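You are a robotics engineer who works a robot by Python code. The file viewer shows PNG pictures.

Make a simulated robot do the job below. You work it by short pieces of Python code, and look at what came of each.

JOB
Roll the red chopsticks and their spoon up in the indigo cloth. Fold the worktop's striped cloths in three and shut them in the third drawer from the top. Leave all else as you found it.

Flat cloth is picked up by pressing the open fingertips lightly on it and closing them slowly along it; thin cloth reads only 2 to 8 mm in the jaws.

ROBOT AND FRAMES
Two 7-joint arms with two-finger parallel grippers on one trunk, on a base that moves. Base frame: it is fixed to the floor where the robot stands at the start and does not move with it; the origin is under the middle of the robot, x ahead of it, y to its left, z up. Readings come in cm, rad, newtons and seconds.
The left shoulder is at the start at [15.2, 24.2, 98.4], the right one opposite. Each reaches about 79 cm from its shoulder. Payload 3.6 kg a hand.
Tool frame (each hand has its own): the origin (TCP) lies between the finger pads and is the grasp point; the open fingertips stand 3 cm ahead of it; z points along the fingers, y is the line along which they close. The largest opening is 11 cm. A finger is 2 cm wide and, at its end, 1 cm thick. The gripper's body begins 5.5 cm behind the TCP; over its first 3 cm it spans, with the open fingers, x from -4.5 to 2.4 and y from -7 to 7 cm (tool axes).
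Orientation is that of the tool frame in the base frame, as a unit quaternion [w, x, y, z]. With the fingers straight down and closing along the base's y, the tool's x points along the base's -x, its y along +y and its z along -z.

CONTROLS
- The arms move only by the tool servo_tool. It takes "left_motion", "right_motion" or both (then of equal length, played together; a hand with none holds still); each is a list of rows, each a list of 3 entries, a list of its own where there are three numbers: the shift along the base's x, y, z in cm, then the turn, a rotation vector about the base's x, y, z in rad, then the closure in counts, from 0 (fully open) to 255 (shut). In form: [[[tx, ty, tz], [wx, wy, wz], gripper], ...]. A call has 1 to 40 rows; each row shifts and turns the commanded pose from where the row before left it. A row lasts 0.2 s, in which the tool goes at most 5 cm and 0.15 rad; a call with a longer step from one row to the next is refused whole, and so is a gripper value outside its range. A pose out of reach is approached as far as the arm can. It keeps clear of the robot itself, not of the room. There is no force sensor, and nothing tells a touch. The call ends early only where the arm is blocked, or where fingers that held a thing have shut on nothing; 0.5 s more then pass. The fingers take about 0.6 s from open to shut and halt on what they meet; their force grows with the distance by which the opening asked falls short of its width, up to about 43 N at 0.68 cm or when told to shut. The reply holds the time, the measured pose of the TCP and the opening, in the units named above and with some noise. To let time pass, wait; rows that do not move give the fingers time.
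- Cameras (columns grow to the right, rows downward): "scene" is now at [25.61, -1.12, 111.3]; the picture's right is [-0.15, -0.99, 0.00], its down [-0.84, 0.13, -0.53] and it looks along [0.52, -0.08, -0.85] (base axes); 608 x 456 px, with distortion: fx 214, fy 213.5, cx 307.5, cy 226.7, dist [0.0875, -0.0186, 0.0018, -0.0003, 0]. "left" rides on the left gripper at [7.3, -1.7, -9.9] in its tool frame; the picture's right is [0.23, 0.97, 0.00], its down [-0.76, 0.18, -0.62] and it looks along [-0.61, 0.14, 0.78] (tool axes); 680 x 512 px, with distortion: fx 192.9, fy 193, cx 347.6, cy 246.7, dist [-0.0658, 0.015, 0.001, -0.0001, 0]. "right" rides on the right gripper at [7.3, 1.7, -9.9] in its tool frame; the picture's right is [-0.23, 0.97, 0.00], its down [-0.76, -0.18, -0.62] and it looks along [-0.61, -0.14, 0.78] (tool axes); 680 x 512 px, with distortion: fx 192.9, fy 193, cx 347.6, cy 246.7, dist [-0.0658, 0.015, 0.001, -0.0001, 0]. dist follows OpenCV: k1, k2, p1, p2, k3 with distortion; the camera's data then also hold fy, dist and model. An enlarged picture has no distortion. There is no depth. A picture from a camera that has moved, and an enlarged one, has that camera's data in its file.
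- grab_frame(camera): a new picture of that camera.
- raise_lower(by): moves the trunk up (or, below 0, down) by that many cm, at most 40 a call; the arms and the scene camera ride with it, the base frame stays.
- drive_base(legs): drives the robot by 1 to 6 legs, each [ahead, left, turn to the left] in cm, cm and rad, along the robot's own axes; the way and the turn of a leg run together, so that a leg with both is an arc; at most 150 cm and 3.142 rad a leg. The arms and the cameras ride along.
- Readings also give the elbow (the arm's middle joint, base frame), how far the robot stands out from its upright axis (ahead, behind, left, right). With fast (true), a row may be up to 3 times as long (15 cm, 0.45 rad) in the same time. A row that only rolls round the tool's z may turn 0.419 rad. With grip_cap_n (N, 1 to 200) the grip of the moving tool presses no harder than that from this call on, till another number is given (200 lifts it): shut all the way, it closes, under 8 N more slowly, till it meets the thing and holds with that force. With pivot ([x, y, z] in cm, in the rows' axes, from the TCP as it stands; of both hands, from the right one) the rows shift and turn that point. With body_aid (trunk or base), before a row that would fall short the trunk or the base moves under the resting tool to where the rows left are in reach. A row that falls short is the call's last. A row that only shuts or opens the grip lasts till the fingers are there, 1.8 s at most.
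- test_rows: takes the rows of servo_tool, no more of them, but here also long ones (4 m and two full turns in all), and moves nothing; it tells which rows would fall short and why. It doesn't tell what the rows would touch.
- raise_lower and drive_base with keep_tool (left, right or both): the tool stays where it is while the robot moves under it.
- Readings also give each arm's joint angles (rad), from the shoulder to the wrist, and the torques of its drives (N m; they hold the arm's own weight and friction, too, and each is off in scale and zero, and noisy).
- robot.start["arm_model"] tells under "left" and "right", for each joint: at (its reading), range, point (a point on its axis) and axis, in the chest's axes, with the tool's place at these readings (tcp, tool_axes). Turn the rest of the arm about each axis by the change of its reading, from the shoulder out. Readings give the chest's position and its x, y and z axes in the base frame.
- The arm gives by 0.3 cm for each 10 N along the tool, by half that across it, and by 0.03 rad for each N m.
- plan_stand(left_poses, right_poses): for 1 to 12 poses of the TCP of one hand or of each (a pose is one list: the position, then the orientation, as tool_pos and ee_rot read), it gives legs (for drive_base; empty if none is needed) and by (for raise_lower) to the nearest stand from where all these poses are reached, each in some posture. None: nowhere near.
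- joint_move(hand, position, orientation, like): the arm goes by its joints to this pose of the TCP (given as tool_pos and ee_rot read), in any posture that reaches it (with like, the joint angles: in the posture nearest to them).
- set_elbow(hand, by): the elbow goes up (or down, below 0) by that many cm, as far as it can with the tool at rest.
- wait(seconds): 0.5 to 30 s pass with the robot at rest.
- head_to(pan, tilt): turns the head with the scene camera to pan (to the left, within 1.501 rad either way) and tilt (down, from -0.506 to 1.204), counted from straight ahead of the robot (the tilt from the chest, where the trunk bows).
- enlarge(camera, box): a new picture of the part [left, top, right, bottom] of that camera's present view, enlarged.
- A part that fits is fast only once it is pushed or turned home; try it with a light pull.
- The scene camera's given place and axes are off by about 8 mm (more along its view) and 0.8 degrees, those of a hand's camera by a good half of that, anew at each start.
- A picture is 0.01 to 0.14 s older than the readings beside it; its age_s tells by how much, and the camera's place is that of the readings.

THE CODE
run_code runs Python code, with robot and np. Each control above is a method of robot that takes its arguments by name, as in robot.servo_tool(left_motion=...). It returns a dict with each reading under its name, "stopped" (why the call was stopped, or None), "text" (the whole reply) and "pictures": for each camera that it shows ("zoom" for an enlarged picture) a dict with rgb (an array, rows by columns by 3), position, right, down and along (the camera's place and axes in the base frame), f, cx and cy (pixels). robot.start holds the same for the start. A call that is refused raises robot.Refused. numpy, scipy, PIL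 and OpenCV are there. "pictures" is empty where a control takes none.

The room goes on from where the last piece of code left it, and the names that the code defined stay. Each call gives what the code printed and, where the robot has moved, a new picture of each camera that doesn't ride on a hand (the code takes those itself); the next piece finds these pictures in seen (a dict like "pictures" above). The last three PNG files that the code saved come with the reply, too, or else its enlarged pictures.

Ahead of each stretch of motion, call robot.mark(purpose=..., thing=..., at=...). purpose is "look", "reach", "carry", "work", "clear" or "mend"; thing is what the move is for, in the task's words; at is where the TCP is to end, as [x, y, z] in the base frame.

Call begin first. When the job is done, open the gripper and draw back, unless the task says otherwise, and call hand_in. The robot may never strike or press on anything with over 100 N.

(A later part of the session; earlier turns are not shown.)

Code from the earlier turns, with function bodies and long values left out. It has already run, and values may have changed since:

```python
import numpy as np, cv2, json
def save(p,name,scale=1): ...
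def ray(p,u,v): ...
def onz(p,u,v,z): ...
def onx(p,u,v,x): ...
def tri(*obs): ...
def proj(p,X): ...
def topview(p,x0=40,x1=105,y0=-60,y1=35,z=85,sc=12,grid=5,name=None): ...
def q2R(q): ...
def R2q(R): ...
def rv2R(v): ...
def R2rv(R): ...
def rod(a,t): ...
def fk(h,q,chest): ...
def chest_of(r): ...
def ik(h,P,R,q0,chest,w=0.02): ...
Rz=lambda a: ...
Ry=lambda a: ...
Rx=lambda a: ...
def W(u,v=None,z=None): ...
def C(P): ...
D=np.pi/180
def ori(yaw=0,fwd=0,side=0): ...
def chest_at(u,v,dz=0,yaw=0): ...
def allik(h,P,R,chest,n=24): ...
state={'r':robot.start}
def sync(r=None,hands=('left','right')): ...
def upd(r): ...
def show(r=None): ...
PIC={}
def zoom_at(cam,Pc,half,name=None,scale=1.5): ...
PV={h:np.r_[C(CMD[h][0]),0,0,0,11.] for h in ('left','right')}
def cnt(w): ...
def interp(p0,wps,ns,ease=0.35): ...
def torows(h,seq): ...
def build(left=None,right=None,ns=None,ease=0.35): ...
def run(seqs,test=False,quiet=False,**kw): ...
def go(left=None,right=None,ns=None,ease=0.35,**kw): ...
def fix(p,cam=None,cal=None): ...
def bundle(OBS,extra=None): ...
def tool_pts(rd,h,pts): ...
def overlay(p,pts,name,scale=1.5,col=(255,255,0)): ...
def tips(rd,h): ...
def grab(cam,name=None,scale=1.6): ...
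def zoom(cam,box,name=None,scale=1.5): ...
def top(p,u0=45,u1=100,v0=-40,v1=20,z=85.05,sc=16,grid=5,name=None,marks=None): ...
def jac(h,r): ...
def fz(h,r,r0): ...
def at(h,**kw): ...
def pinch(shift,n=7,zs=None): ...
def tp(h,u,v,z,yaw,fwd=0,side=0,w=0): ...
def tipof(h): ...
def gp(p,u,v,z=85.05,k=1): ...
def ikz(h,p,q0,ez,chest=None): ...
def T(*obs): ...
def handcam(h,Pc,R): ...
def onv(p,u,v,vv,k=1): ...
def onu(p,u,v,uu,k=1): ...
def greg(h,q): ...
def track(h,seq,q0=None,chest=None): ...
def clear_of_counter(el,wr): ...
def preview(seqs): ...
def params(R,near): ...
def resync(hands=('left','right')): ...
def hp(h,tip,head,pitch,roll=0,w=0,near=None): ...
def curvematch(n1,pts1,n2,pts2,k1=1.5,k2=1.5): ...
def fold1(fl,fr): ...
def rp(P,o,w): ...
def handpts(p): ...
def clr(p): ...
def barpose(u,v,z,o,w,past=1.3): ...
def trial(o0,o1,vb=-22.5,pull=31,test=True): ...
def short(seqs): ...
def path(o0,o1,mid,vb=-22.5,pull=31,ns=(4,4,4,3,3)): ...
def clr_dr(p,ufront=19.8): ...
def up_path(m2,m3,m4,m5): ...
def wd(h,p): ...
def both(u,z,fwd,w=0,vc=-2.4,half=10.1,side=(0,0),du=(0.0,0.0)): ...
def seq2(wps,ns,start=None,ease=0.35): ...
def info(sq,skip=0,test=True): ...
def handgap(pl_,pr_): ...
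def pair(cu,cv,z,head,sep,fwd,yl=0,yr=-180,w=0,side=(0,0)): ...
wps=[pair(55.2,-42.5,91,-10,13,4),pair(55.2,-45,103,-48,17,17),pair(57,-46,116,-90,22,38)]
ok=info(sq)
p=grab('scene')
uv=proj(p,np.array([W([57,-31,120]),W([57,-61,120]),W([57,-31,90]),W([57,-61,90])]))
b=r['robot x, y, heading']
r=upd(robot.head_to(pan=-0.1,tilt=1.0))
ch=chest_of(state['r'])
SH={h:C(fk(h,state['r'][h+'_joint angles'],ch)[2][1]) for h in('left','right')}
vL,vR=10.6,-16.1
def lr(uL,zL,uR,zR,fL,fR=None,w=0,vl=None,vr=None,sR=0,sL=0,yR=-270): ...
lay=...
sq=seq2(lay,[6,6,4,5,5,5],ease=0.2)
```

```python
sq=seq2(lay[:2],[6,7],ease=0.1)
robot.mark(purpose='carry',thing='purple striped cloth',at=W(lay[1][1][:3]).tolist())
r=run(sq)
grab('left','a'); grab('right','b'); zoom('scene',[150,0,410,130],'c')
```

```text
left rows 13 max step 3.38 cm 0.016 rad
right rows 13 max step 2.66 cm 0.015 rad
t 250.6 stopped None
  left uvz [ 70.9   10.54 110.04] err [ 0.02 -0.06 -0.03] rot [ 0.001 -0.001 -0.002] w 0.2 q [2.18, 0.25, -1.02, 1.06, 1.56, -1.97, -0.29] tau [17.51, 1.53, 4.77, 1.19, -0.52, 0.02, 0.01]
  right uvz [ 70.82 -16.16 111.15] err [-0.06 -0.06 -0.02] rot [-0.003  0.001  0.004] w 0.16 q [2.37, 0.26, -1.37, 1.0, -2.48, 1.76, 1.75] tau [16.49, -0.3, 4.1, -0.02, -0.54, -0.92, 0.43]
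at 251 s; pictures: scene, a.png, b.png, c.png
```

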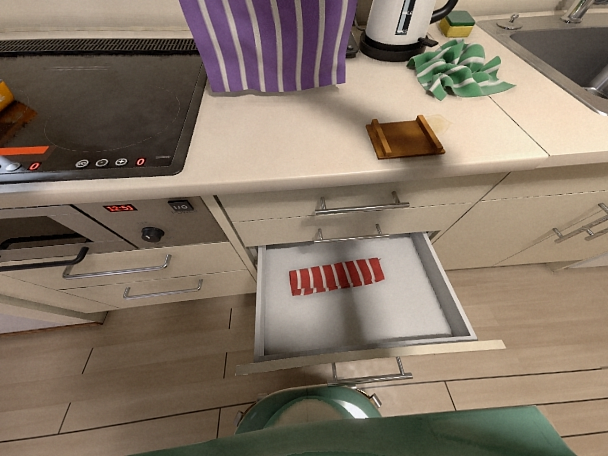

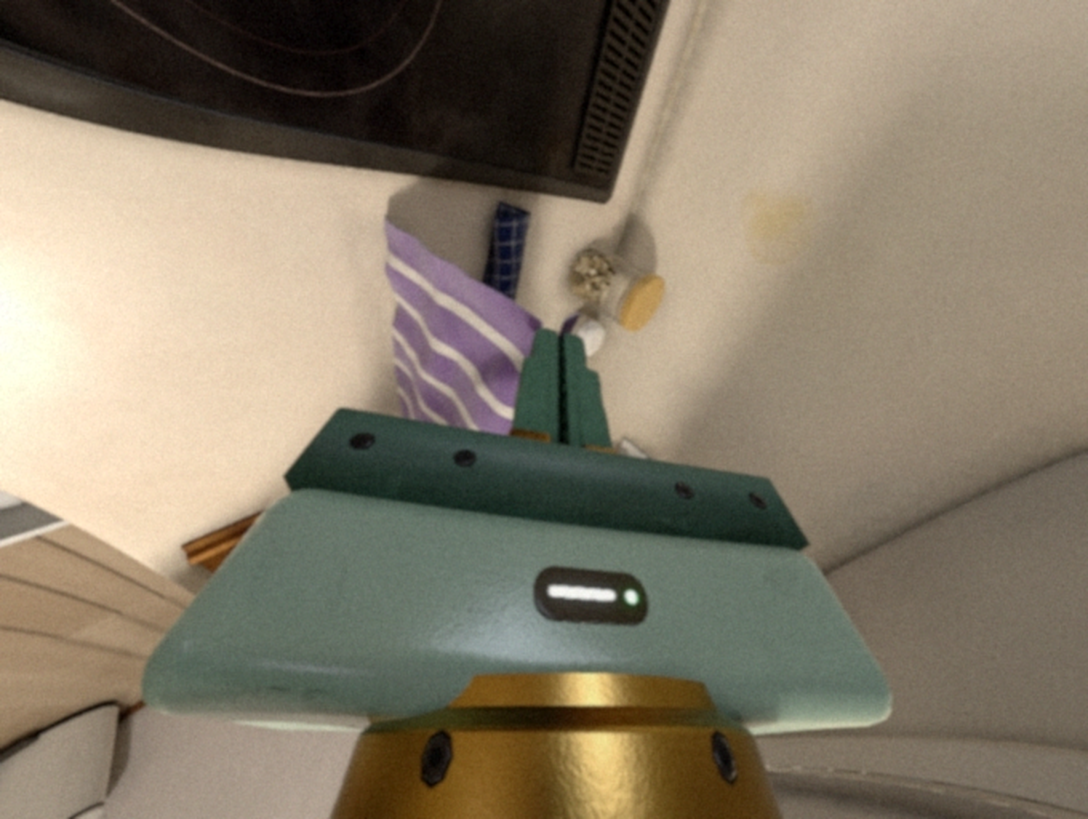

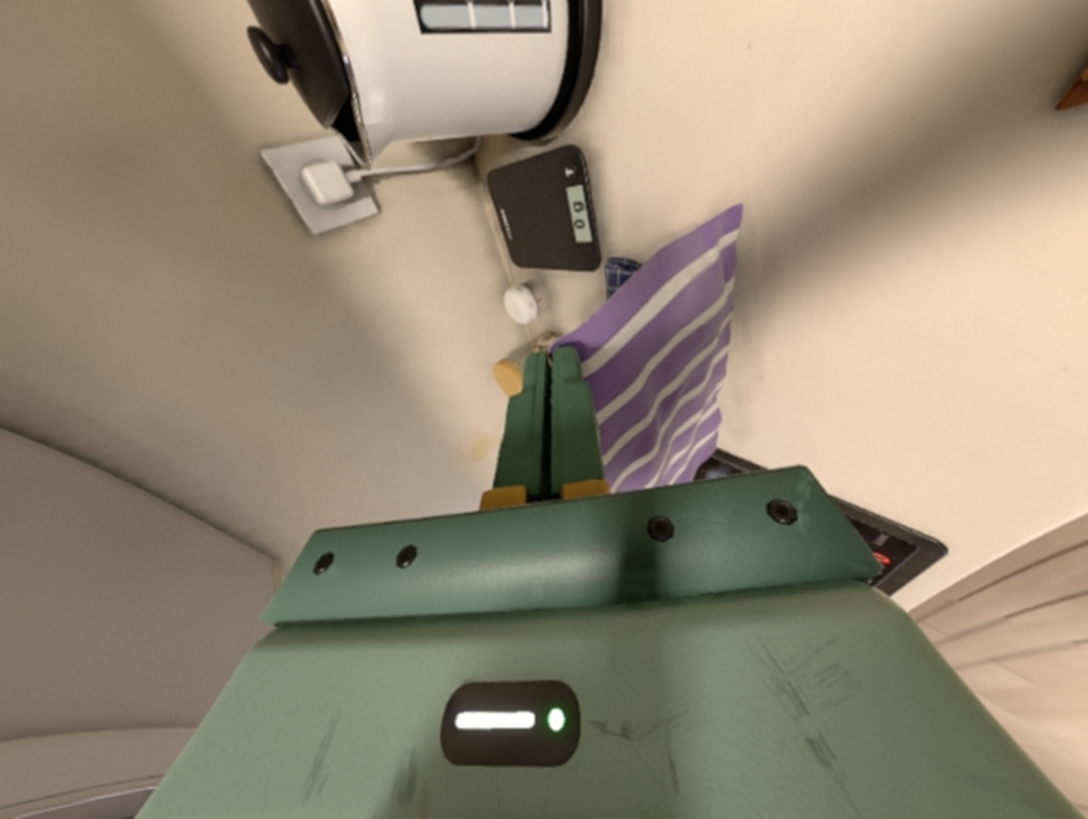

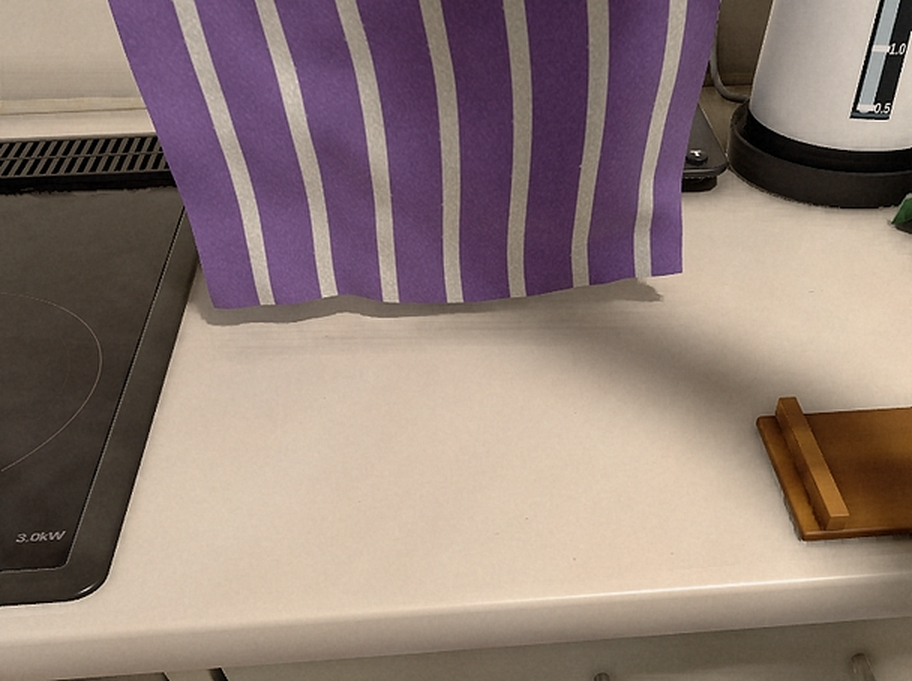

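```python
LLc=T(('a',386,220,1.6),('c',214,308,1.5)); LRc=T(('b',742,204,1.6),('c',682,273,1.5)); print(LLc,LRc, np.linalg.norm(LLc[0]-tipof('left')),np.linalg.norm(LRc[0]-tipof('right')))
print('stripe ends',[onu(PIC['c'],*x,72.5,1.5).tolist() for x in[(266,305),(330,296),(390,301),(454,303),(517,297),(580,286),(642,277)]])
```

```text
(array([73.32, 11.26, 86.17]), [0.22, 0.22]) (array([ 72.56, -17.9 ,  87.19]), [0.1, 0.1]) 21.44254882237651 22.287164467468735
stripe ends [[72.5, 8.1, 86.5], [72.5, 4.0, 86.8], [72.5, 0.4, 86.3], [72.5, -3.5, 86.0], [72.5, -7.5, 86.2], [72.5, -11.5, 86.7], [72.5, -15.5, 87.0]]
at 251 s; pictures: none, as the robot has not moved
```

```python
vL,vR=11.0,-15.7
lay2=[lr(68.6,105.3,68.5,106.3,42),lr(61.0,100.7,60.5,101.5,33),lr(52.7,94.2,52,94.6,21),lr(46.7,90.1,45.8,90.2,12)]
sq=seq2(lay2,[4,5,5,5],ease=0.3)
if info(sq):
    robot.mark(purpose='work',thing='purple striped cloth (lay flat)',at=W(lay2[-1][1][:3]).tolist())
    r=run(sq)
    grab('left','a'); grab('right','b'); p=zoom('scene',[160,60,400,215],'c',scale=0); _=top(p,u0=44,u1=76,v0=-24,v1=18,z=85.2,sc=22,name='ptop')
```

```text
left clr [42.5 14.9 28.   5.5  8.8 45.1] wd 36.3 step 2.1 0.045
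right clr [41.5 14.4 27.5  5.1  8.5 44.5] wd 36.0 step 2.2 0.045
left q_end [ 2.19  0.69 -1.37  2.05  2.45 -2.18  0.56] elbow_end [ 35.  38. 105.] min clear 21.5 j5 range 1.58 2.45 j7 -0.26 0.56 err 0.00 0.000
right q_end [ 2.15  0.61 -1.34  2.06 -2.26  2.21  2.25] elbow_end [ 37. -43. 104.] min clear 21.6 j5 range -2.49 -2.26 j7 1.77 2.25 err 0.00 0.000
every row is in reach
left rows 19 max step 2.12 cm 0.045 rad
right rows 19 max step 2.20 cm 0.045 rad
t 255.4 stopped None
  left uvz [46.06 10.95 93.38] err [-0.02 -0.05 -0.  ] rot [ 0.006 -0.001 -0.002] w 0.2 q [2.16, 0.68, -1.35, 2.05, 2.45, -2.21, 0.58] tau [12.55, -0.03, 6.08, -2.16, -0.17, -0.11, -0.07]
  right uvz [ 45.09 -15.8   92.74] err [-0.08 -0.1  -0.04] rot [ 0.002 -0.002 -0.002] w 0.16 q [2.14, 0.62, -1.34, 2.07, -2.26, 2.21, 2.25] tau [12.81, -0.75, 5.21, -0.94, -0.06, -0.32, 0.33]
at 256 s; pictures: scene, a.png, b.png, ptop.png
```

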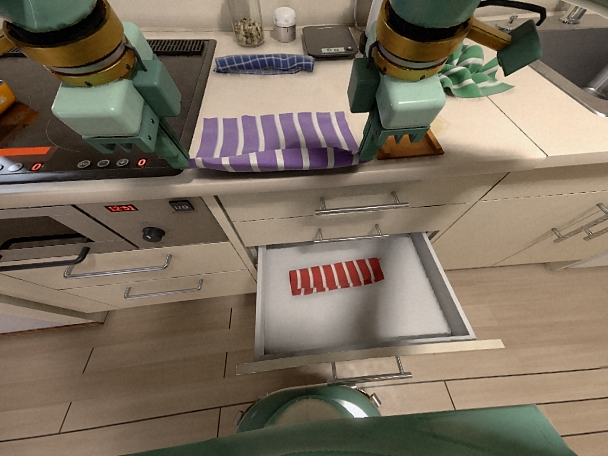

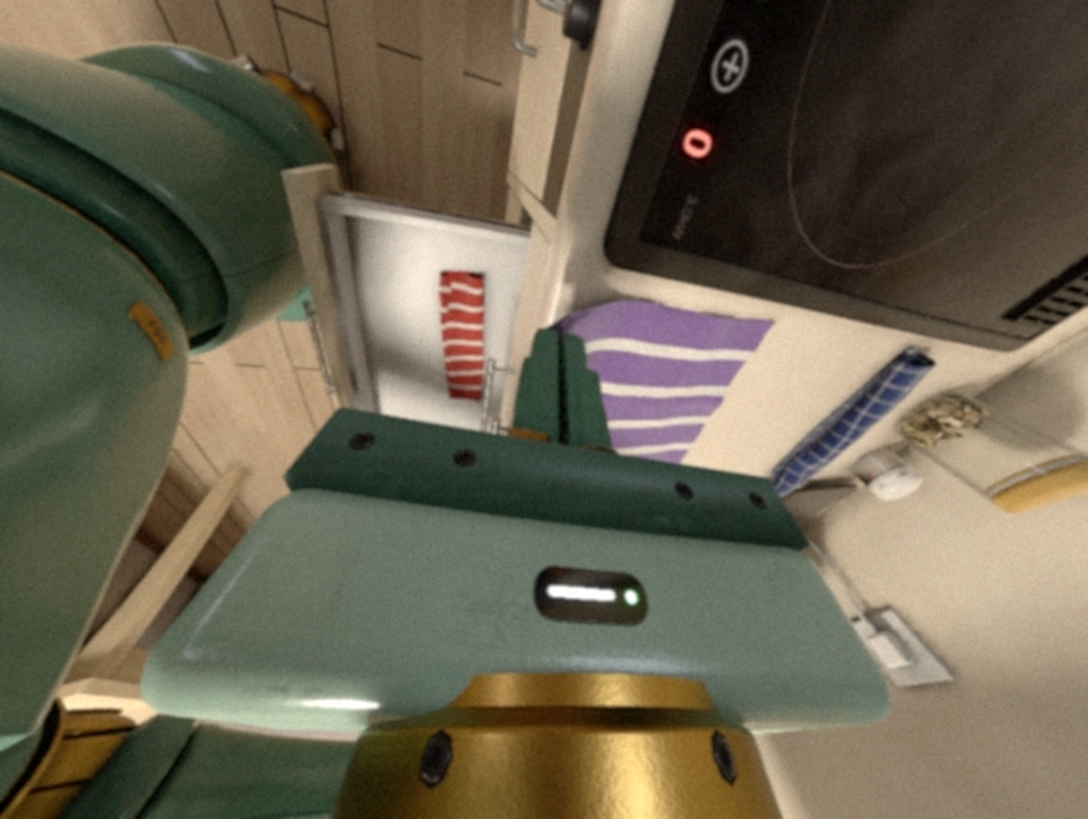

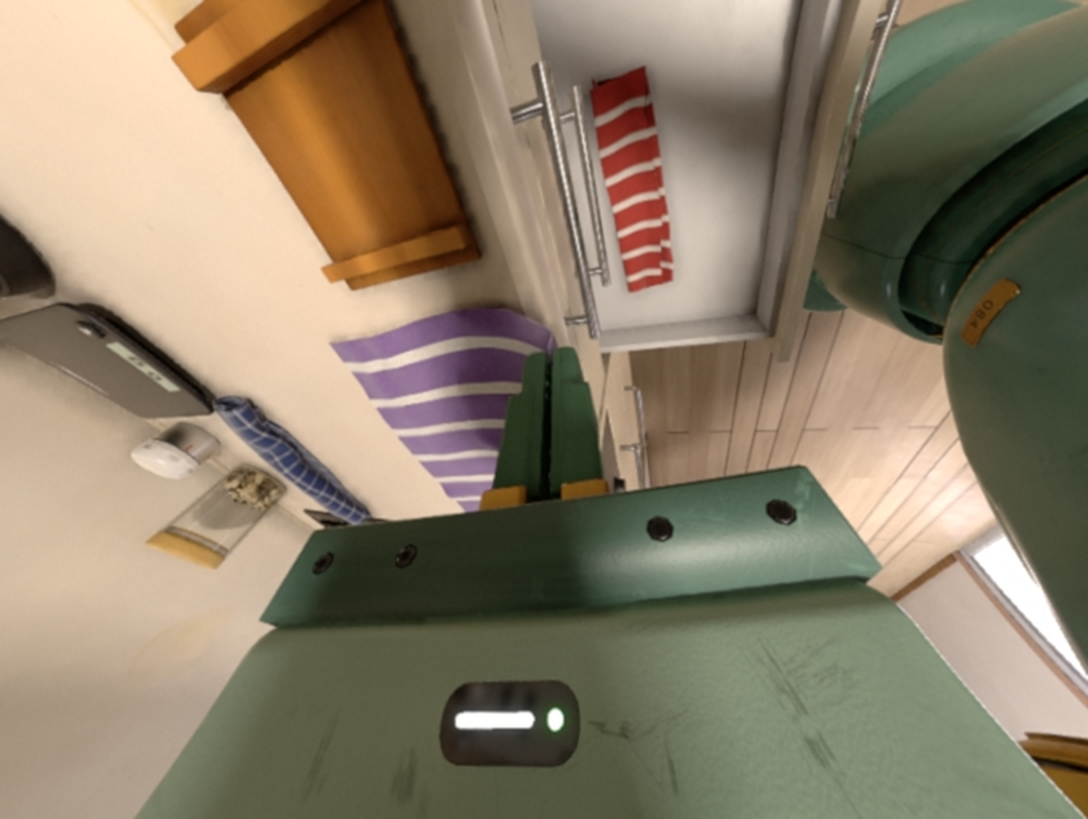

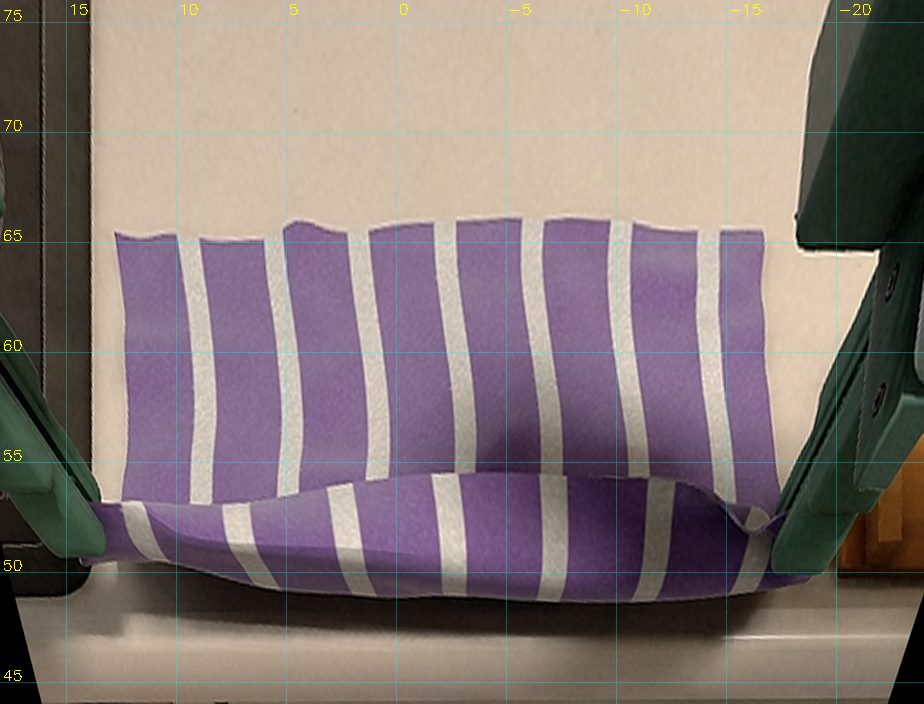

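```python
f1=[lr(49.0,91.0,48.8,91.9,3,0),lr(52.4,89.2,53.0,89.6,-7,-14),lr(54.4,86.4,55.4,86.6,-12,-26)]
sq=seq2(f1,[4,4,4],ease=0.3)
if info(sq):
    robot.mark(purpose='work',thing='purple striped cloth (first fold)',at=W(f1[-1][1][:3]).tolist())
    r=run(sq); print(C(r['right_elbow']),C(r['left_elbow']))
    zoom('left',[270,130,470,290],'a'); zoom('right',[230,130,430,290],'b'); p=zoom('scene',[160,60,400,215],'c',scale=0); _=top(p,u0=44,u1=70,v0=-24,v1=18,z=85.4,sc=22,name='ptop')
```

```text
left clr [42.8 13.6 25.8  1.5  4.5 41.4] wd 37.1 step 1.2 0.048
right clr [42.  13.9 25.6  0.8  3.8 40.7] wd 37.1 step 1.5 0.064
left q_end [ 2.08  0.44 -1.46  1.32  2.74 -2.42  0.29] elbow_end [ 39.  31. 103.] min clear 18.8 j5 range 2.48 2.74 j7 0.29 0.56 err 0.00 0.000
right q_end [ 2.17  0.19 -1.79  0.86 -2.01  2.52  1.28] elbow_end [ 40. -31. 105.] min clear 19.6 j5 range -2.24 -2.01 j7 1.28 2.21 err 0.00 0.000
every row is in reach
left rows 12 max step 1.20 cm 0.048 rad
right rows 12 max step 1.52 cm 0.064 rad
t 258.7 stopped None
  left uvz [55.01 10.94 89.69] err [-0.01 -0.06  0.01] rot [ 0.004 -0.001 -0.001] w 0.2 q [2.1, 0.44, -1.48, 1.32, 2.74, -2.4, 0.27] tau [16.49, -0.14, 6.21, -0.79, 0.0, 0.16, 0.02]
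  right uvz [ 56.64 -15.7   88.93] err [-0.08 -0.   -0.02] rot [ 0.002 -0.008 -0.001] w 0.16 q [2.18, 0.2, -1.78, 0.89, -1.99, 2.5, 1.31] tau [18.43, -0.31, 3.79, -0.78, 0.31, 0.02, 0.36]
[ 40.38967139 -31.30442373 104.92      ] [ 38.9190175   31.12012655 103.        ]
at 259 s; pictures: scene, a.png, b.png, ptop.png
```

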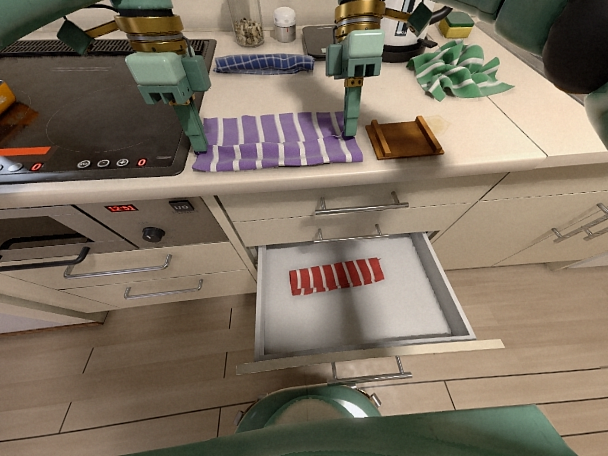

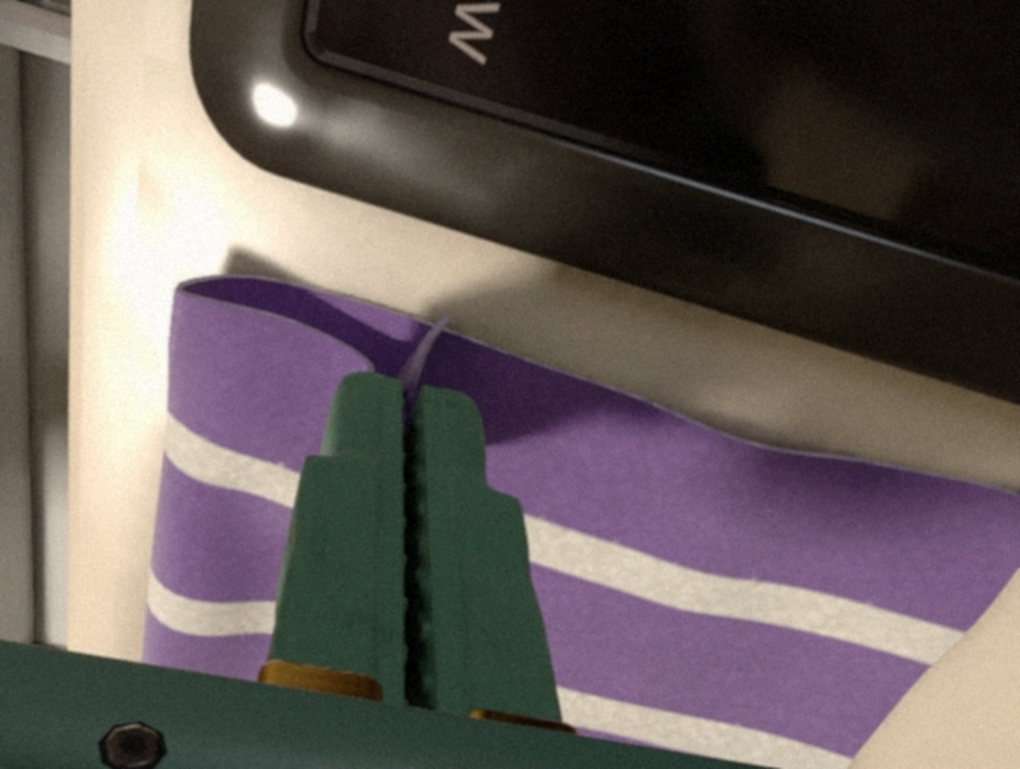

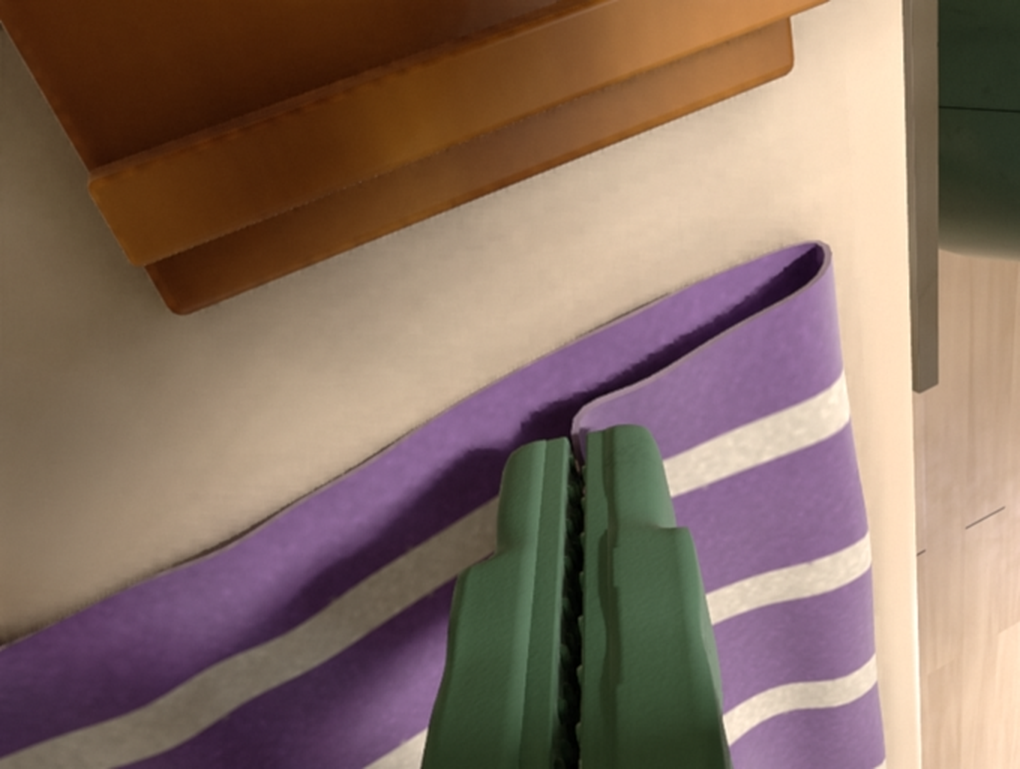

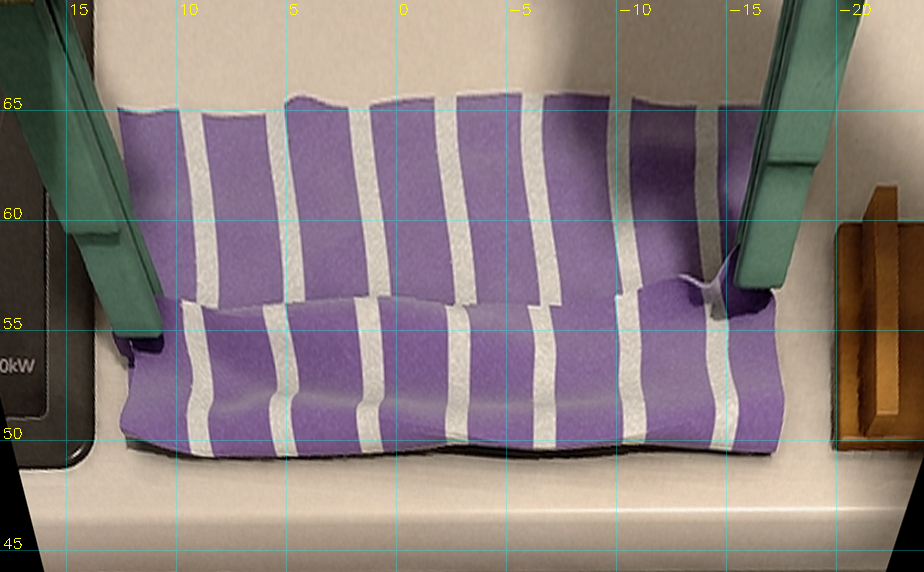

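```python
rel=lr(55.3,86.5,56.2,86.7,-12,-26,w=2.2)
up=lr(57.8,88.4,58.6,88.6,-7,-15,w=2.7,vl=10,vr=-14.7)
hov=lr(63.1,86.3,63.5,86.3,0,0,w=2.9,vl=8.0,vr=-12.4)
mid_=lr(61.8,88.2,62.4,88.3,-2,-4,w=2.9,vl=8.5,vr=-12.9)
sq=seq2([rel,up,mid_,hov],[3,3,3,2],ease=0.3)
ok=info(sq)
# test the second fold as well
f2=[lr(61.9,85.0,62.3,85.0,0,0,vl=8,vr=-12.4),lr(61.0,87.2,61.3,87.2,9,vl=8,vr=-12.4),lr(57.8,89.0,58,89.0,32,vl=8,vr=-12.4),lr(53.1,87.4,53.1,87.4,57,vl=8,vr=-12.4)]
sq2=seq2([rel,up,mid_,hov]+f2,[3,3,3,2,2,3,4,5],ease=0.3); info(sq2)
if ok:
    robot.mark(purpose='reach',thing='purple striped cloth (far edge)',at=W(hov[1][:3]).tolist())
    r=run(sq); r0=r
    zoom('left',[270,130,470,290],'a'); zoom('right',[230,130,430,290],'b'); p=zoom('scene',[160,60,400,215],'c',scale=0); _=top(p,u0=44,u1=70,v0=-24,v1=18,z=85.3,sc=22,name='ptop')
```

```text
left clr [44.8 13.6 25.8  1.4  4.4 41.3] wd 51.2 step 1.5 0.036
right clr [45.5 14.  25.7  0.4  3.4 40.3] wd 56.6 step 1.4 0.078
left q_end [ 2.03  0.23 -1.33  0.98  2.34 -2.3   0.02] elbow_end [ 41.  25. 102.] min clear 17.4 j5 range 2.34 2.74 j7 0.02 0.26 err 0.00 0.000
right q_end [ 2.14  0.16 -1.6   0.9  -2.14  2.08  1.62] elbow_end [ 41. -30. 104.] min clear 19.5 j5 range -2.14 -1.99 j7 1.21 1.62 err 0.00 0.000
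every row is in reach
left clr [37.4 11.9 24.6  0.3  3.3 40.2] wd 27.8 step 1.5 0.111
right clr [36.8 11.2 24.   0.   2.7 39.6] wd 29.2 step 1.5 0.111
left q_end [ 1.86  0.63 -1.43  2.38  1.36 -2.22  0.78] elbow_end [37. 37. 96.] min clear 15.3 j5 range 1.36 2.74 j7 0.02 0.78 err 0.00 0.000
right q_end [ 2.41  0.45 -1.97  2.31 -2.86  1.77  3.  ] elbow_end [ 37. -39. 111.] min clear 18.6 j5 range -2.86 -1.99 j7 1.21 3.00 err 0.09 0.041
right hand would fall short: row 25 (row 25: joint 5, 7 at its end (1 is at the shoulder); short by 0.5 cm and 0.035 rad; another posture of the arm reaches the last pose; with body_aid the robot looks for a place from which the rows are in reach)
left rows 11 max step 1.53 cm 0.036 rad
right rows 11 max step 1.43 cm 0.078 rad
t 261.7 stopped None
  left uvz [63.12  7.95 89.61] err [ 0.02 -0.05 -0.04] rot [-0.003  0.    -0.005] w 2.9 q [2.01, 0.23, -1.3, 0.99, 2.33, -2.33, 0.04] tau [17.98, 0.85, 4.99, 0.56, -0.12, 0.06, 0.03]
  right uvz [ 63.47 -12.41  88.91] err [-0.03 -0.01 -0.04] rot [ 0.003 -0.003  0.001] w 2.86 q [2.14, 0.17, -1.6, 0.92, -2.13, 2.07, 1.63] tau [18.17, 0.32, 4.49, 0.4, 0.06, -0.3, 0.39]
at 262 s; pictures: scene, a.png, b.png, ptop.png
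```

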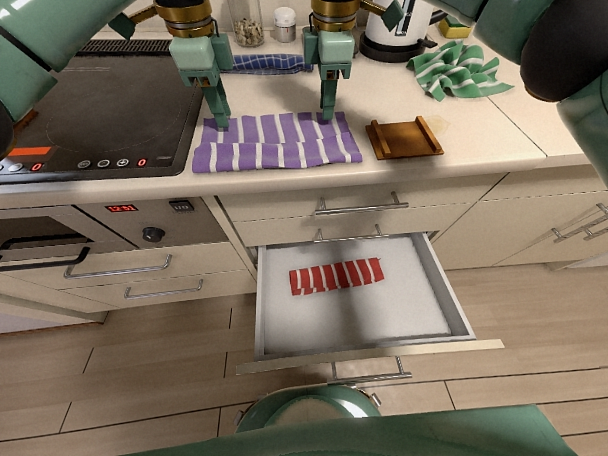

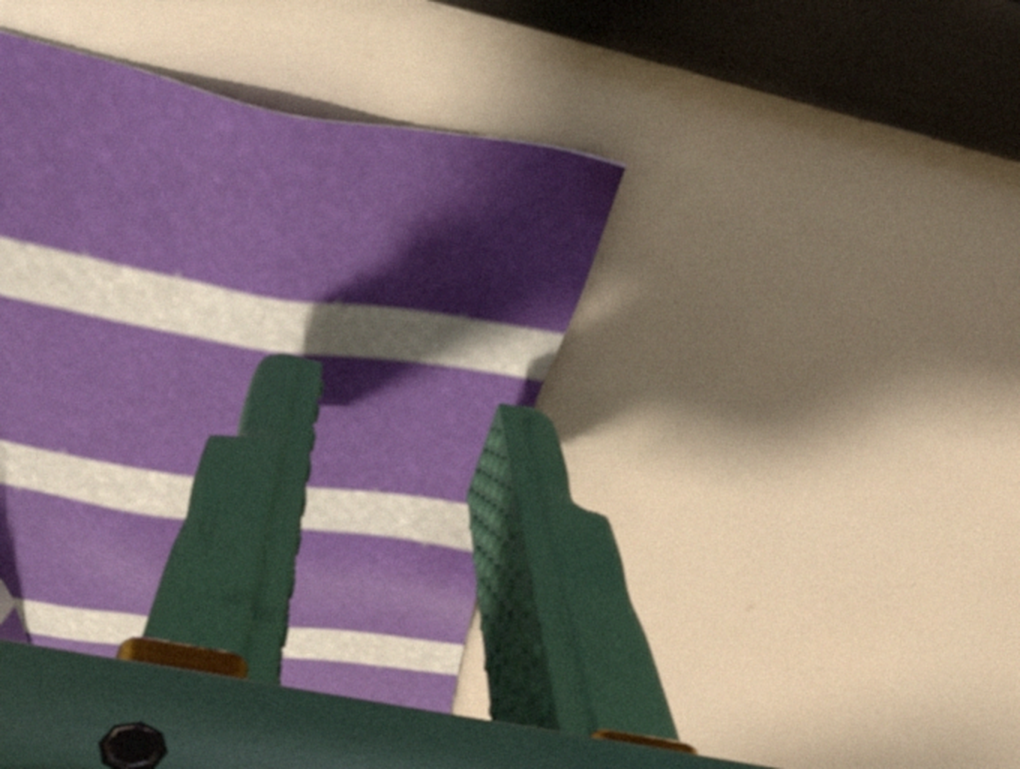

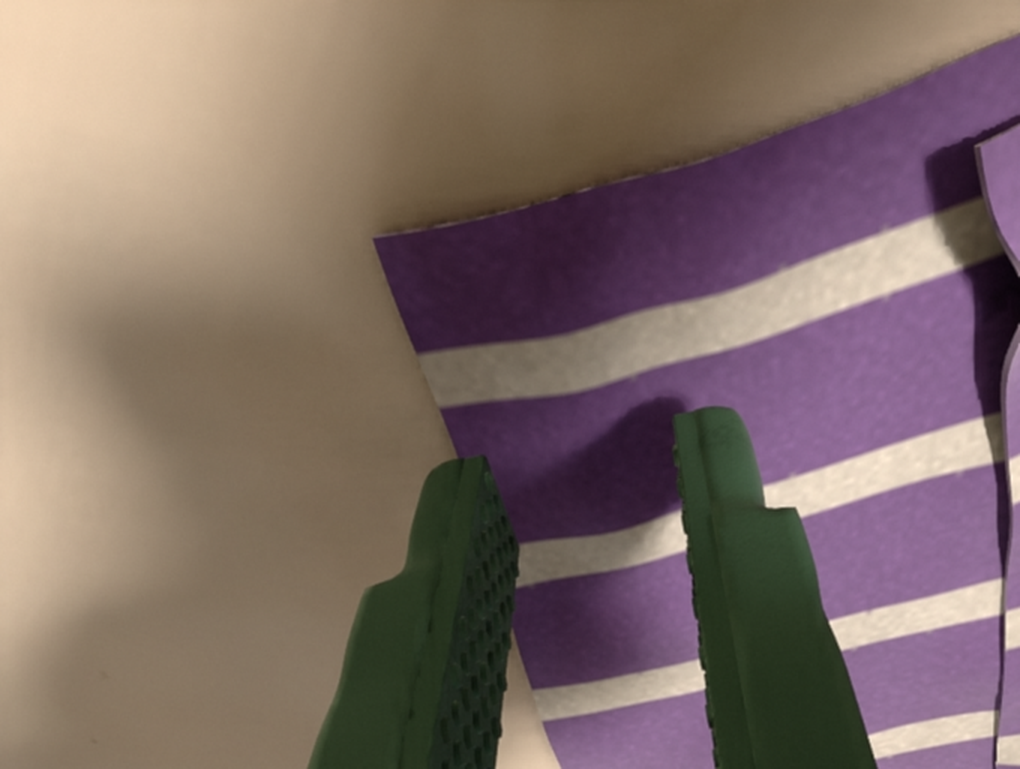

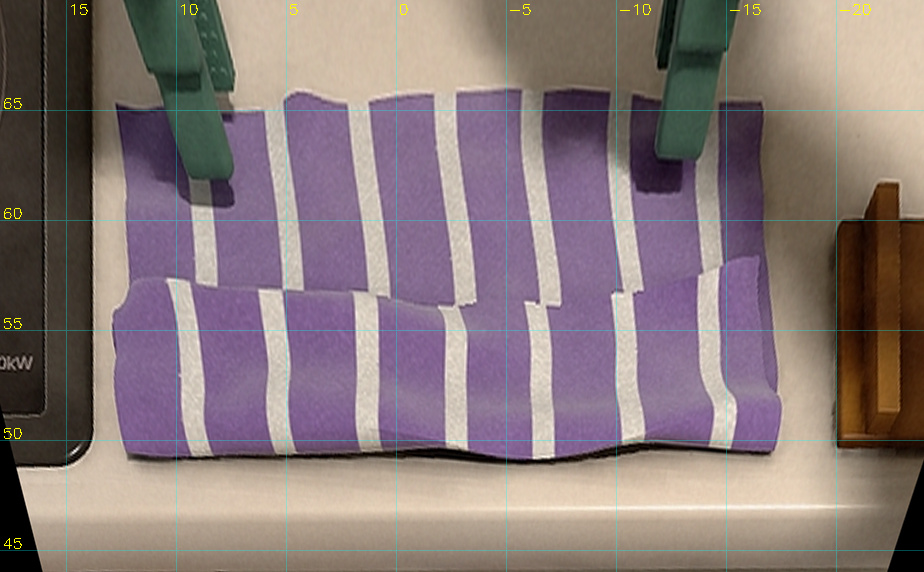

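```python
print('L',gp(PIC['a'],563,333,85.2,1.5),gp(PIC['a'],545,380,85.2,1.5),gp(PIC['a'],466,644,85.3,1.5))
print('R',gp(PIC['b'],418,354,85.2,1.5),gp(PIC['b'],442,408,85.2,1.5),gp(PIC['b'],515,640,85.2,1.5))
for fR,sR in[(52,0),(55,8),(57,12)]:
    f2=[lr(61.9,85.0,62.3,85.0,0,0,vl=8,vr=-12.4),lr(61.0,87.2,61.3,87.2,9,vl=8,vr=-12.4),lr(57.8,89.0,58,89.0,32,vl=8,vr=-12.4,sR=sR/2),lr(53.1,87.4,53.1,87.4,57,fR,vl=8,vr=-12.4,sR=sR)]
    sq2=seq2(f2,[2,3,4,5],ease=0.3); print(fR,sR); info(sq2)
```

```text
L [65.36  9.98 85.2 ] [65.34  9.07 85.2 ] [65.71  2.61 85.3 ]
R [ 65.71 -14.81  85.2 ] [ 65.67 -13.81  85.2 ] [66.05 -8.42 85.2 ]
52 0
left clr [37.4 11.9 24.6  0.3  3.3 40.2] wd 27.8 step 1.5 0.111
right clr [37.6 12.1 24.8  0.   2.7 39.6] wd 30.2 step 1.5 0.112
left q_end [ 1.82  0.63 -1.39  2.38  1.36 -2.24  0.77] elbow_end [36. 37. 95.] min clear 14.7 j5 range 1.36 2.32 j7 0.06 0.77 err 0.00 0.000
right q_end [ 2.31  0.5  -1.85  2.29 -2.86  1.83  2.87] elbow_end [ 37. -40. 108.] min clear 18.7 j5 range -2.86 -2.13 j7 1.66 2.87 err 0.00 0.000
every row is in reach
55 8
left clr [37.4 11.9 24.6  0.3  3.3 40.2] wd 27.8 step 1.5 0.111
right clr [37.1 11.2 24.   0.   2.7 39.6] wd 28.2 step 1.5 0.114
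left q_end [ 1.82  0.63 -1.39  2.38  1.36 -2.24  0.77] elbow_end [36. 37. 95.] min clear 14.7 j5 range 1.36 2.32 j7 0.06 0.77 err 0.00 0.000
right q_end [ 2.37  0.59 -1.94  2.36 -2.86  1.58  3.  ] elbow_end [ 35. -43. 109.] min clear 18.6 j5 range -2.86 -2.13 j7 1.66 3.00 err 0.04 0.019
every row is in reach
57 12
left clr [37.4 11.9 24.6  0.3  3.3 40.2] wd 27.8 step 1.5 0.111
right clr [36.8 10.6 23.5  0.   2.7 39.6] wd 27.4 step 1.5 0.116
left q_end [ 1.82  0.63 -1.39  2.38  1.36 -2.24  0.77] elbow_end [36. 37. 95.] min clear 14.7 j5 range 1.36 2.32 j7 0.06 0.77 err 0.00 0.000
right q_end [ 2.36  0.65 -1.95  2.37 -2.86  1.47  3.  ] elbow_end [ 35. -45. 108.] min clear 18.2 j5 range -2.86 -2.13 j7 1.66 3.00 err 0.12 0.053
right hand would fall short: row 14 (row 14: joint 5, 7 at its end (1 is at the shoulder); short by 0.7 cm and 0.052 rad; another posture of the arm reaches the last pose; with body_aid the robot looks for a place from which the rows are in reach)
at 262 s; pictures: scene
```

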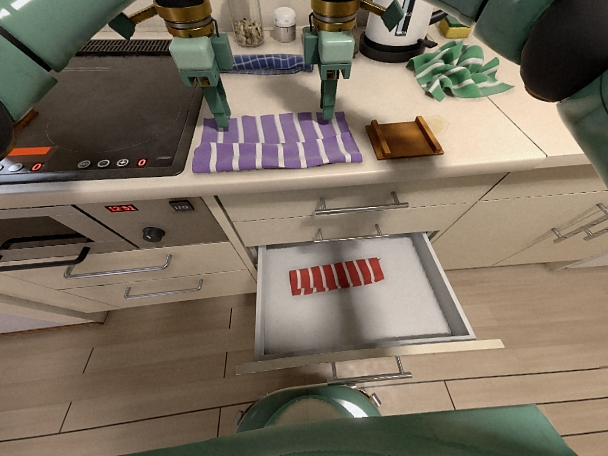

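```python
vL,vR=8.0,-12.4
g=lr(63.25,85.05,63.7,85.0,0,0,w=2.8)
r=go([g[0]],[g[1]],[3],ease=0.3); print(fz('left',r,r0),fz('right',r,r0))
dz={h:max(0.0,0.3-(C(r[h+'_tool_pos'])[2]-PV[h][2])) for h in('left','right')}; print(dz)
r=pinch({'left':[-1.15,0],'right':[-1.15,0]},n=7,zs={h:PV[h][2]-min(dz[h],0.3) for h in dz})
print(fz('left',r,r0),fz('right',r,r0))
zoom('left',[270,130,470,290],'a'); zoom('right',[230,130,430,290],'b')
```

```text
left rows 3 max step 0.55 cm 0.000 rad
right rows 3 max step 0.57 cm 0.000 rad
t 262.9 stopped None
  left uvz [63.2   7.97 88.49] err [-0.05 -0.03  0.09] rot [-0.003 -0.003 -0.005] w 2.6 q [1.99, 0.23, -1.29, 1.0, 2.29, -2.31, 0.02] tau [16.82, 0.93, 4.77, 0.86, -0.09, 0.05, -0.05]
  right uvz [ 63.64 -12.46  87.59] err [-0.06 -0.06 -0.06] rot [ 0.004 -0.002  0.001] w 2.56 q [2.11, 0.17, -1.6, 0.92, -2.13, 2.05, 1.64] tau [17.95, -0.03, 3.96, 0.35, 0.16, -0.14, 0.35]
1.9029551725892735 0.7258268646675399
{'left': np.float64(0.20999999999999658), 'right': np.float64(0.36000000000000226)}
left rows 8 max step 0.27 cm 0.000 rad
right rows 8 max step 0.34 cm 0.000 rad
t 264.9 stopped None
  left uvz [62.02  7.99 88.48] err [-0.08 -0.01  0.29] rot [-0.003 -0.003 -0.002] w 0.0 q [1.99, 0.27, -1.31, 1.09, 2.31, -2.3, 0.08] tau [14.57, 0.78, 3.95, 0.34, 0.18, -0.04, -0.01]
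  right uvz [ 62.54 -12.51  87.59] err [-0.01 -0.11  0.24] rot [-0.001 -0.008  0.002] w 0.22 q [2.11, 0.21, -1.59, 1.02, -2.14, 2.05, 1.7] tau [14.96, -0.26, 3.14, 0.67, 0.24, -0.01, 0.4]
6.018530309873679 5.982023788441291
at 265 s; pictures: scene, a.png, b.png
```

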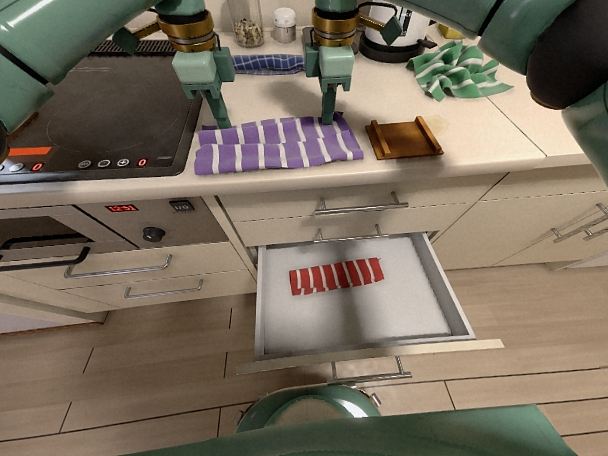

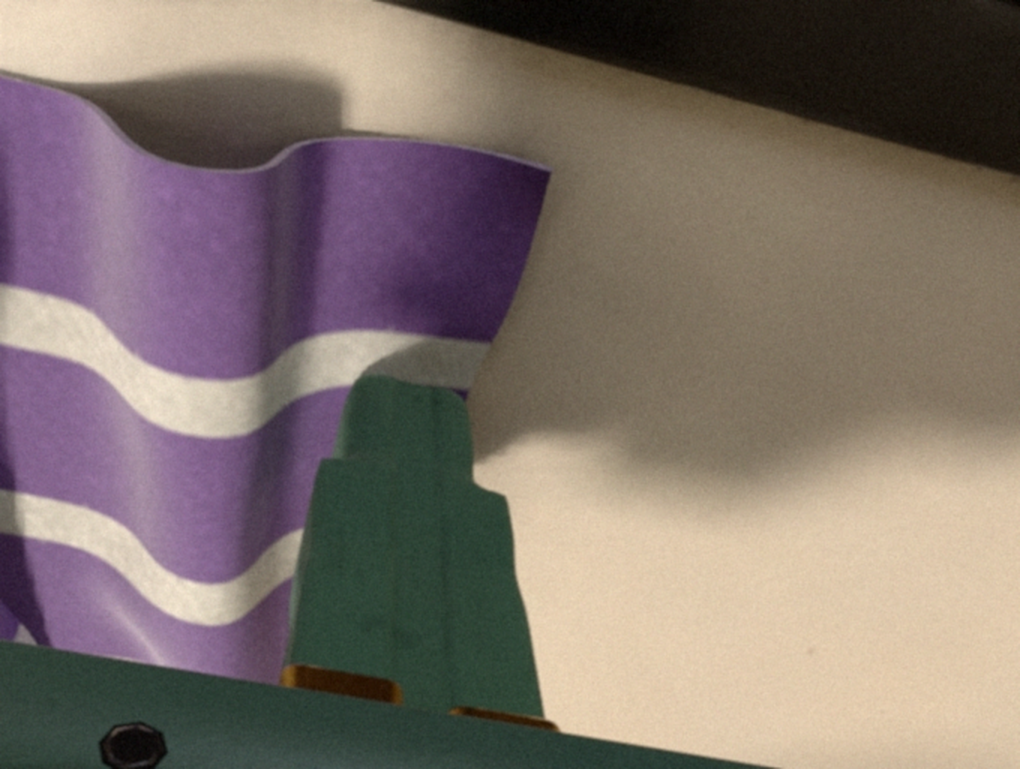

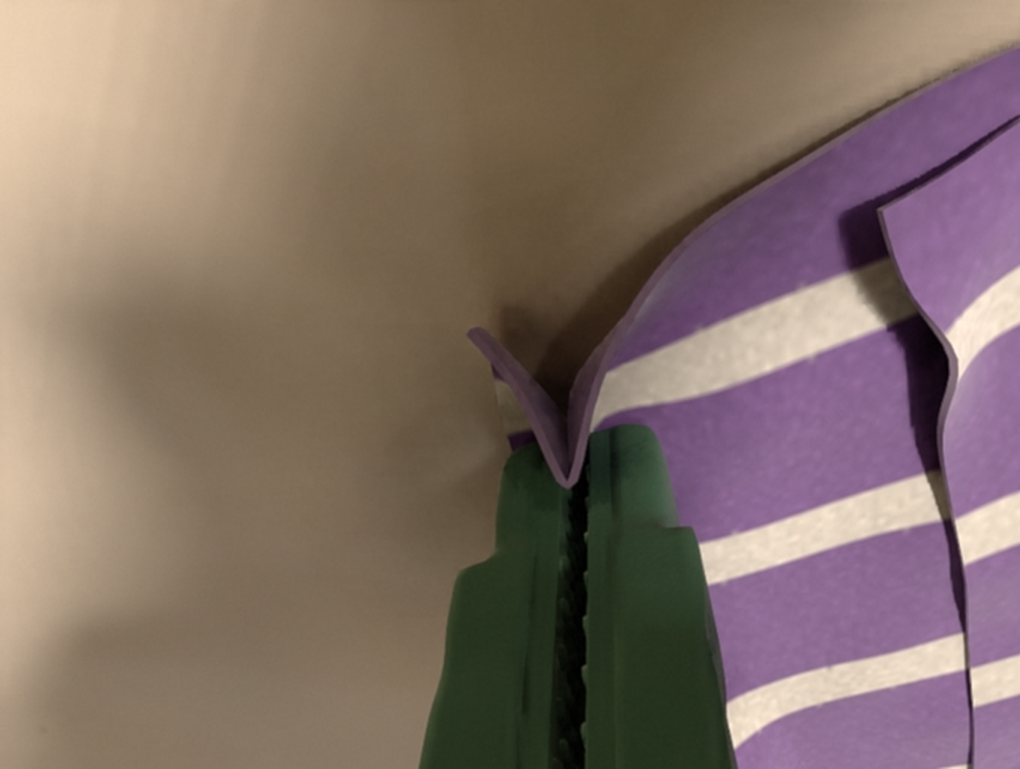

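```python
robot.mark(purpose='mend',thing='purple striped cloth (far edge)',at=W(PV['left'][:3]+[0,0,1.5]).tolist())
a=tp('left',62.05,8,86.4,-90,1,0,0.3); b_=tp('left',62.2,8,86.7,-90,2.5,0,3.2)
r=go([a,b_],None,[2,3],ease=0.3)
zoom('left',[270,130,470,290],'a'); p=zoom('scene',[160,60,400,215],'c',scale=0); _=top(p,u0=44,u1=70,v0=-24,v1=18,z=85.3,sc=22,name='ptop')
```

```text
left rows 5 max step 0.79 cm 0.010 rad
t 266.2 stopped None
  left uvz [62.02  7.96 90.05] err [-0.05 -0.04  0.  ] rot [ 0.002  0.001 -0.002] w 3.2 q [2.02, 0.28, -1.31, 1.12, 2.31, -2.3, 0.1] tau [17.26, 0.82, 5.7, 0.04, -0.1, 0.07, 0.0]
  right uvz [ 62.56 -12.51  87.59] err [ 0.01 -0.11  0.24] rot [-0.002 -0.007  0.002] w 0.22 q [2.11, 0.21, -1.59, 1.02, -2.14, 2.05, 1.7] tau [14.95, -0.41, 3.34, 0.44, 0.21, -0.1, 0.38]
at 266 s; pictures: scene, a.png, ptop.png
```

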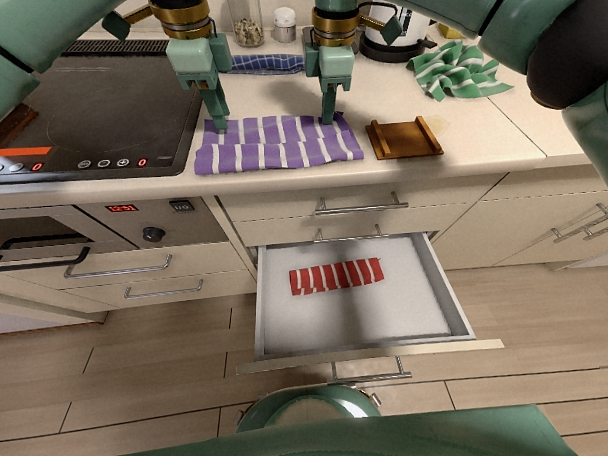

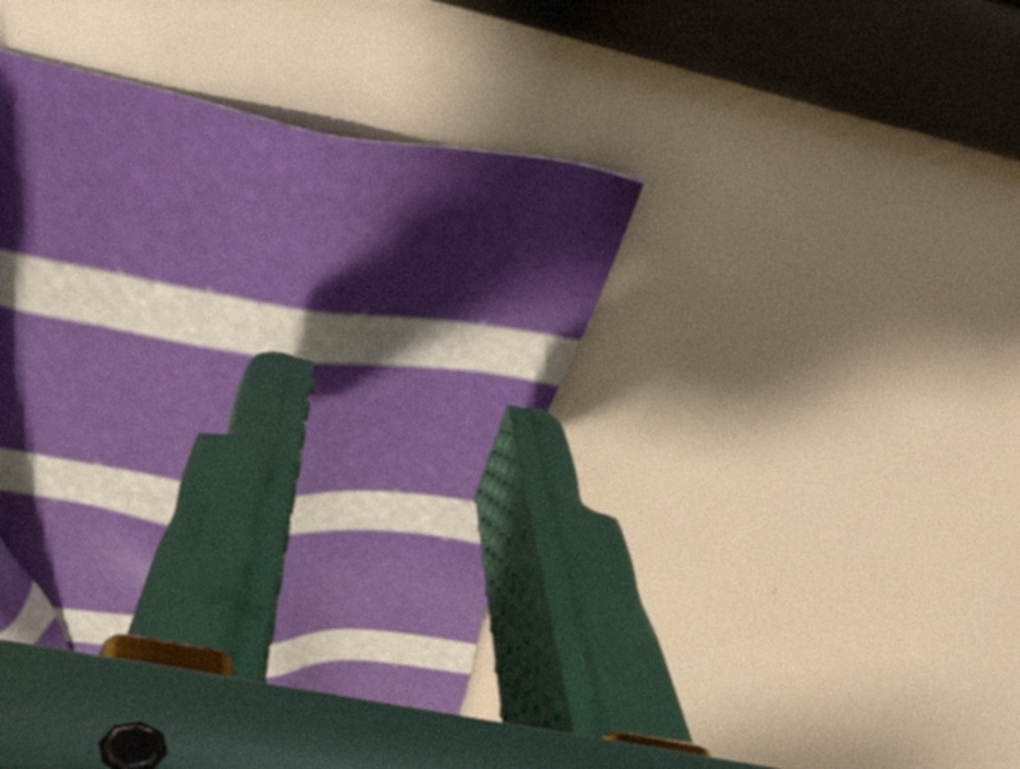

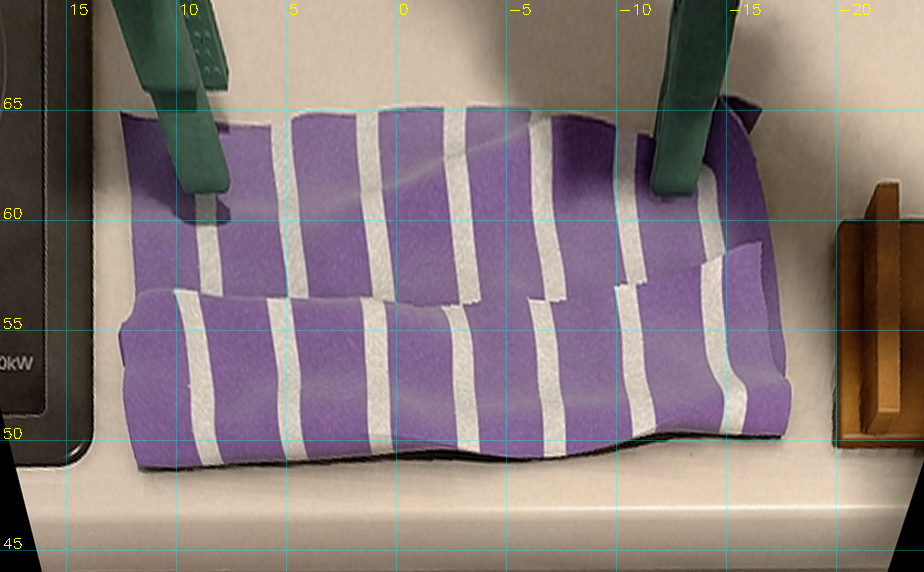

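```python
print(gp(PIC['a'],581,338,85.2,1.5),gp(PIC['a'],559,386,85.2,1.5))
g=tp('left',62.3,8,84.8,-90,2.5,0,3.2)
r=go([g],None,[4],ease=0.3); print(fz('left',r,r0))
r=pinch({'left':[-1.25,0]},n=8)
print(fz('left',r,r0))
zoom('left',[270,130,470,290],'a')
```

```text
[64.96  9.8  85.2 ] [64.9   8.81 85.2 ]
left rows 4 max step 0.60 cm 0.000 rad
t 267.3 stopped None
  left uvz [62.08  7.96 88.54] err [-0.09 -0.04  0.39] rot [ 0.001 -0.     0.001] w 3.18 q [1.98, 0.29, -1.3, 1.14, 2.27, -2.27, 0.08] tau [13.73, -0.18, 3.68, -0.28, 0.07, -0.02, -0.11]
  right uvz [ 62.53 -12.52  87.59] err [-0.02 -0.12  0.24] rot [-0.001 -0.008  0.002] w 0.22 q [2.11, 0.21, -1.59, 1.02, -2.14, 2.05, 1.7] tau [14.74, -0.5, 3.35, 0.36, 0.2, -0.1, 0.4]
7.495939004480026
left rows 9 max step 0.16 cm 0.000 rad
t 269.4 stopped None
  left uvz [60.89  7.87 88.48] err [-0.03 -0.13  0.33] rot [-0.001 -0.002 -0.003] w 0.0 q [1.98, 0.32, -1.31, 1.22, 2.29, -2.26, 0.13] tau [14.32, 0.63, 4.35, 0.56, 0.14, 0.08, -0.04]
  right uvz [ 62.53 -12.52  87.59] err [-0.02 -0.12  0.24] rot [-0.002 -0.007  0.002] w 0.22 q [2.11, 0.21, -1.59, 1.02, -2.14, 2.05, 1.7] tau [14.99, -0.26, 3.36, 0.63, 0.17, -0.17, 0.4]
5.994862109665536
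at 269 s; pictures: scene, a.png
```

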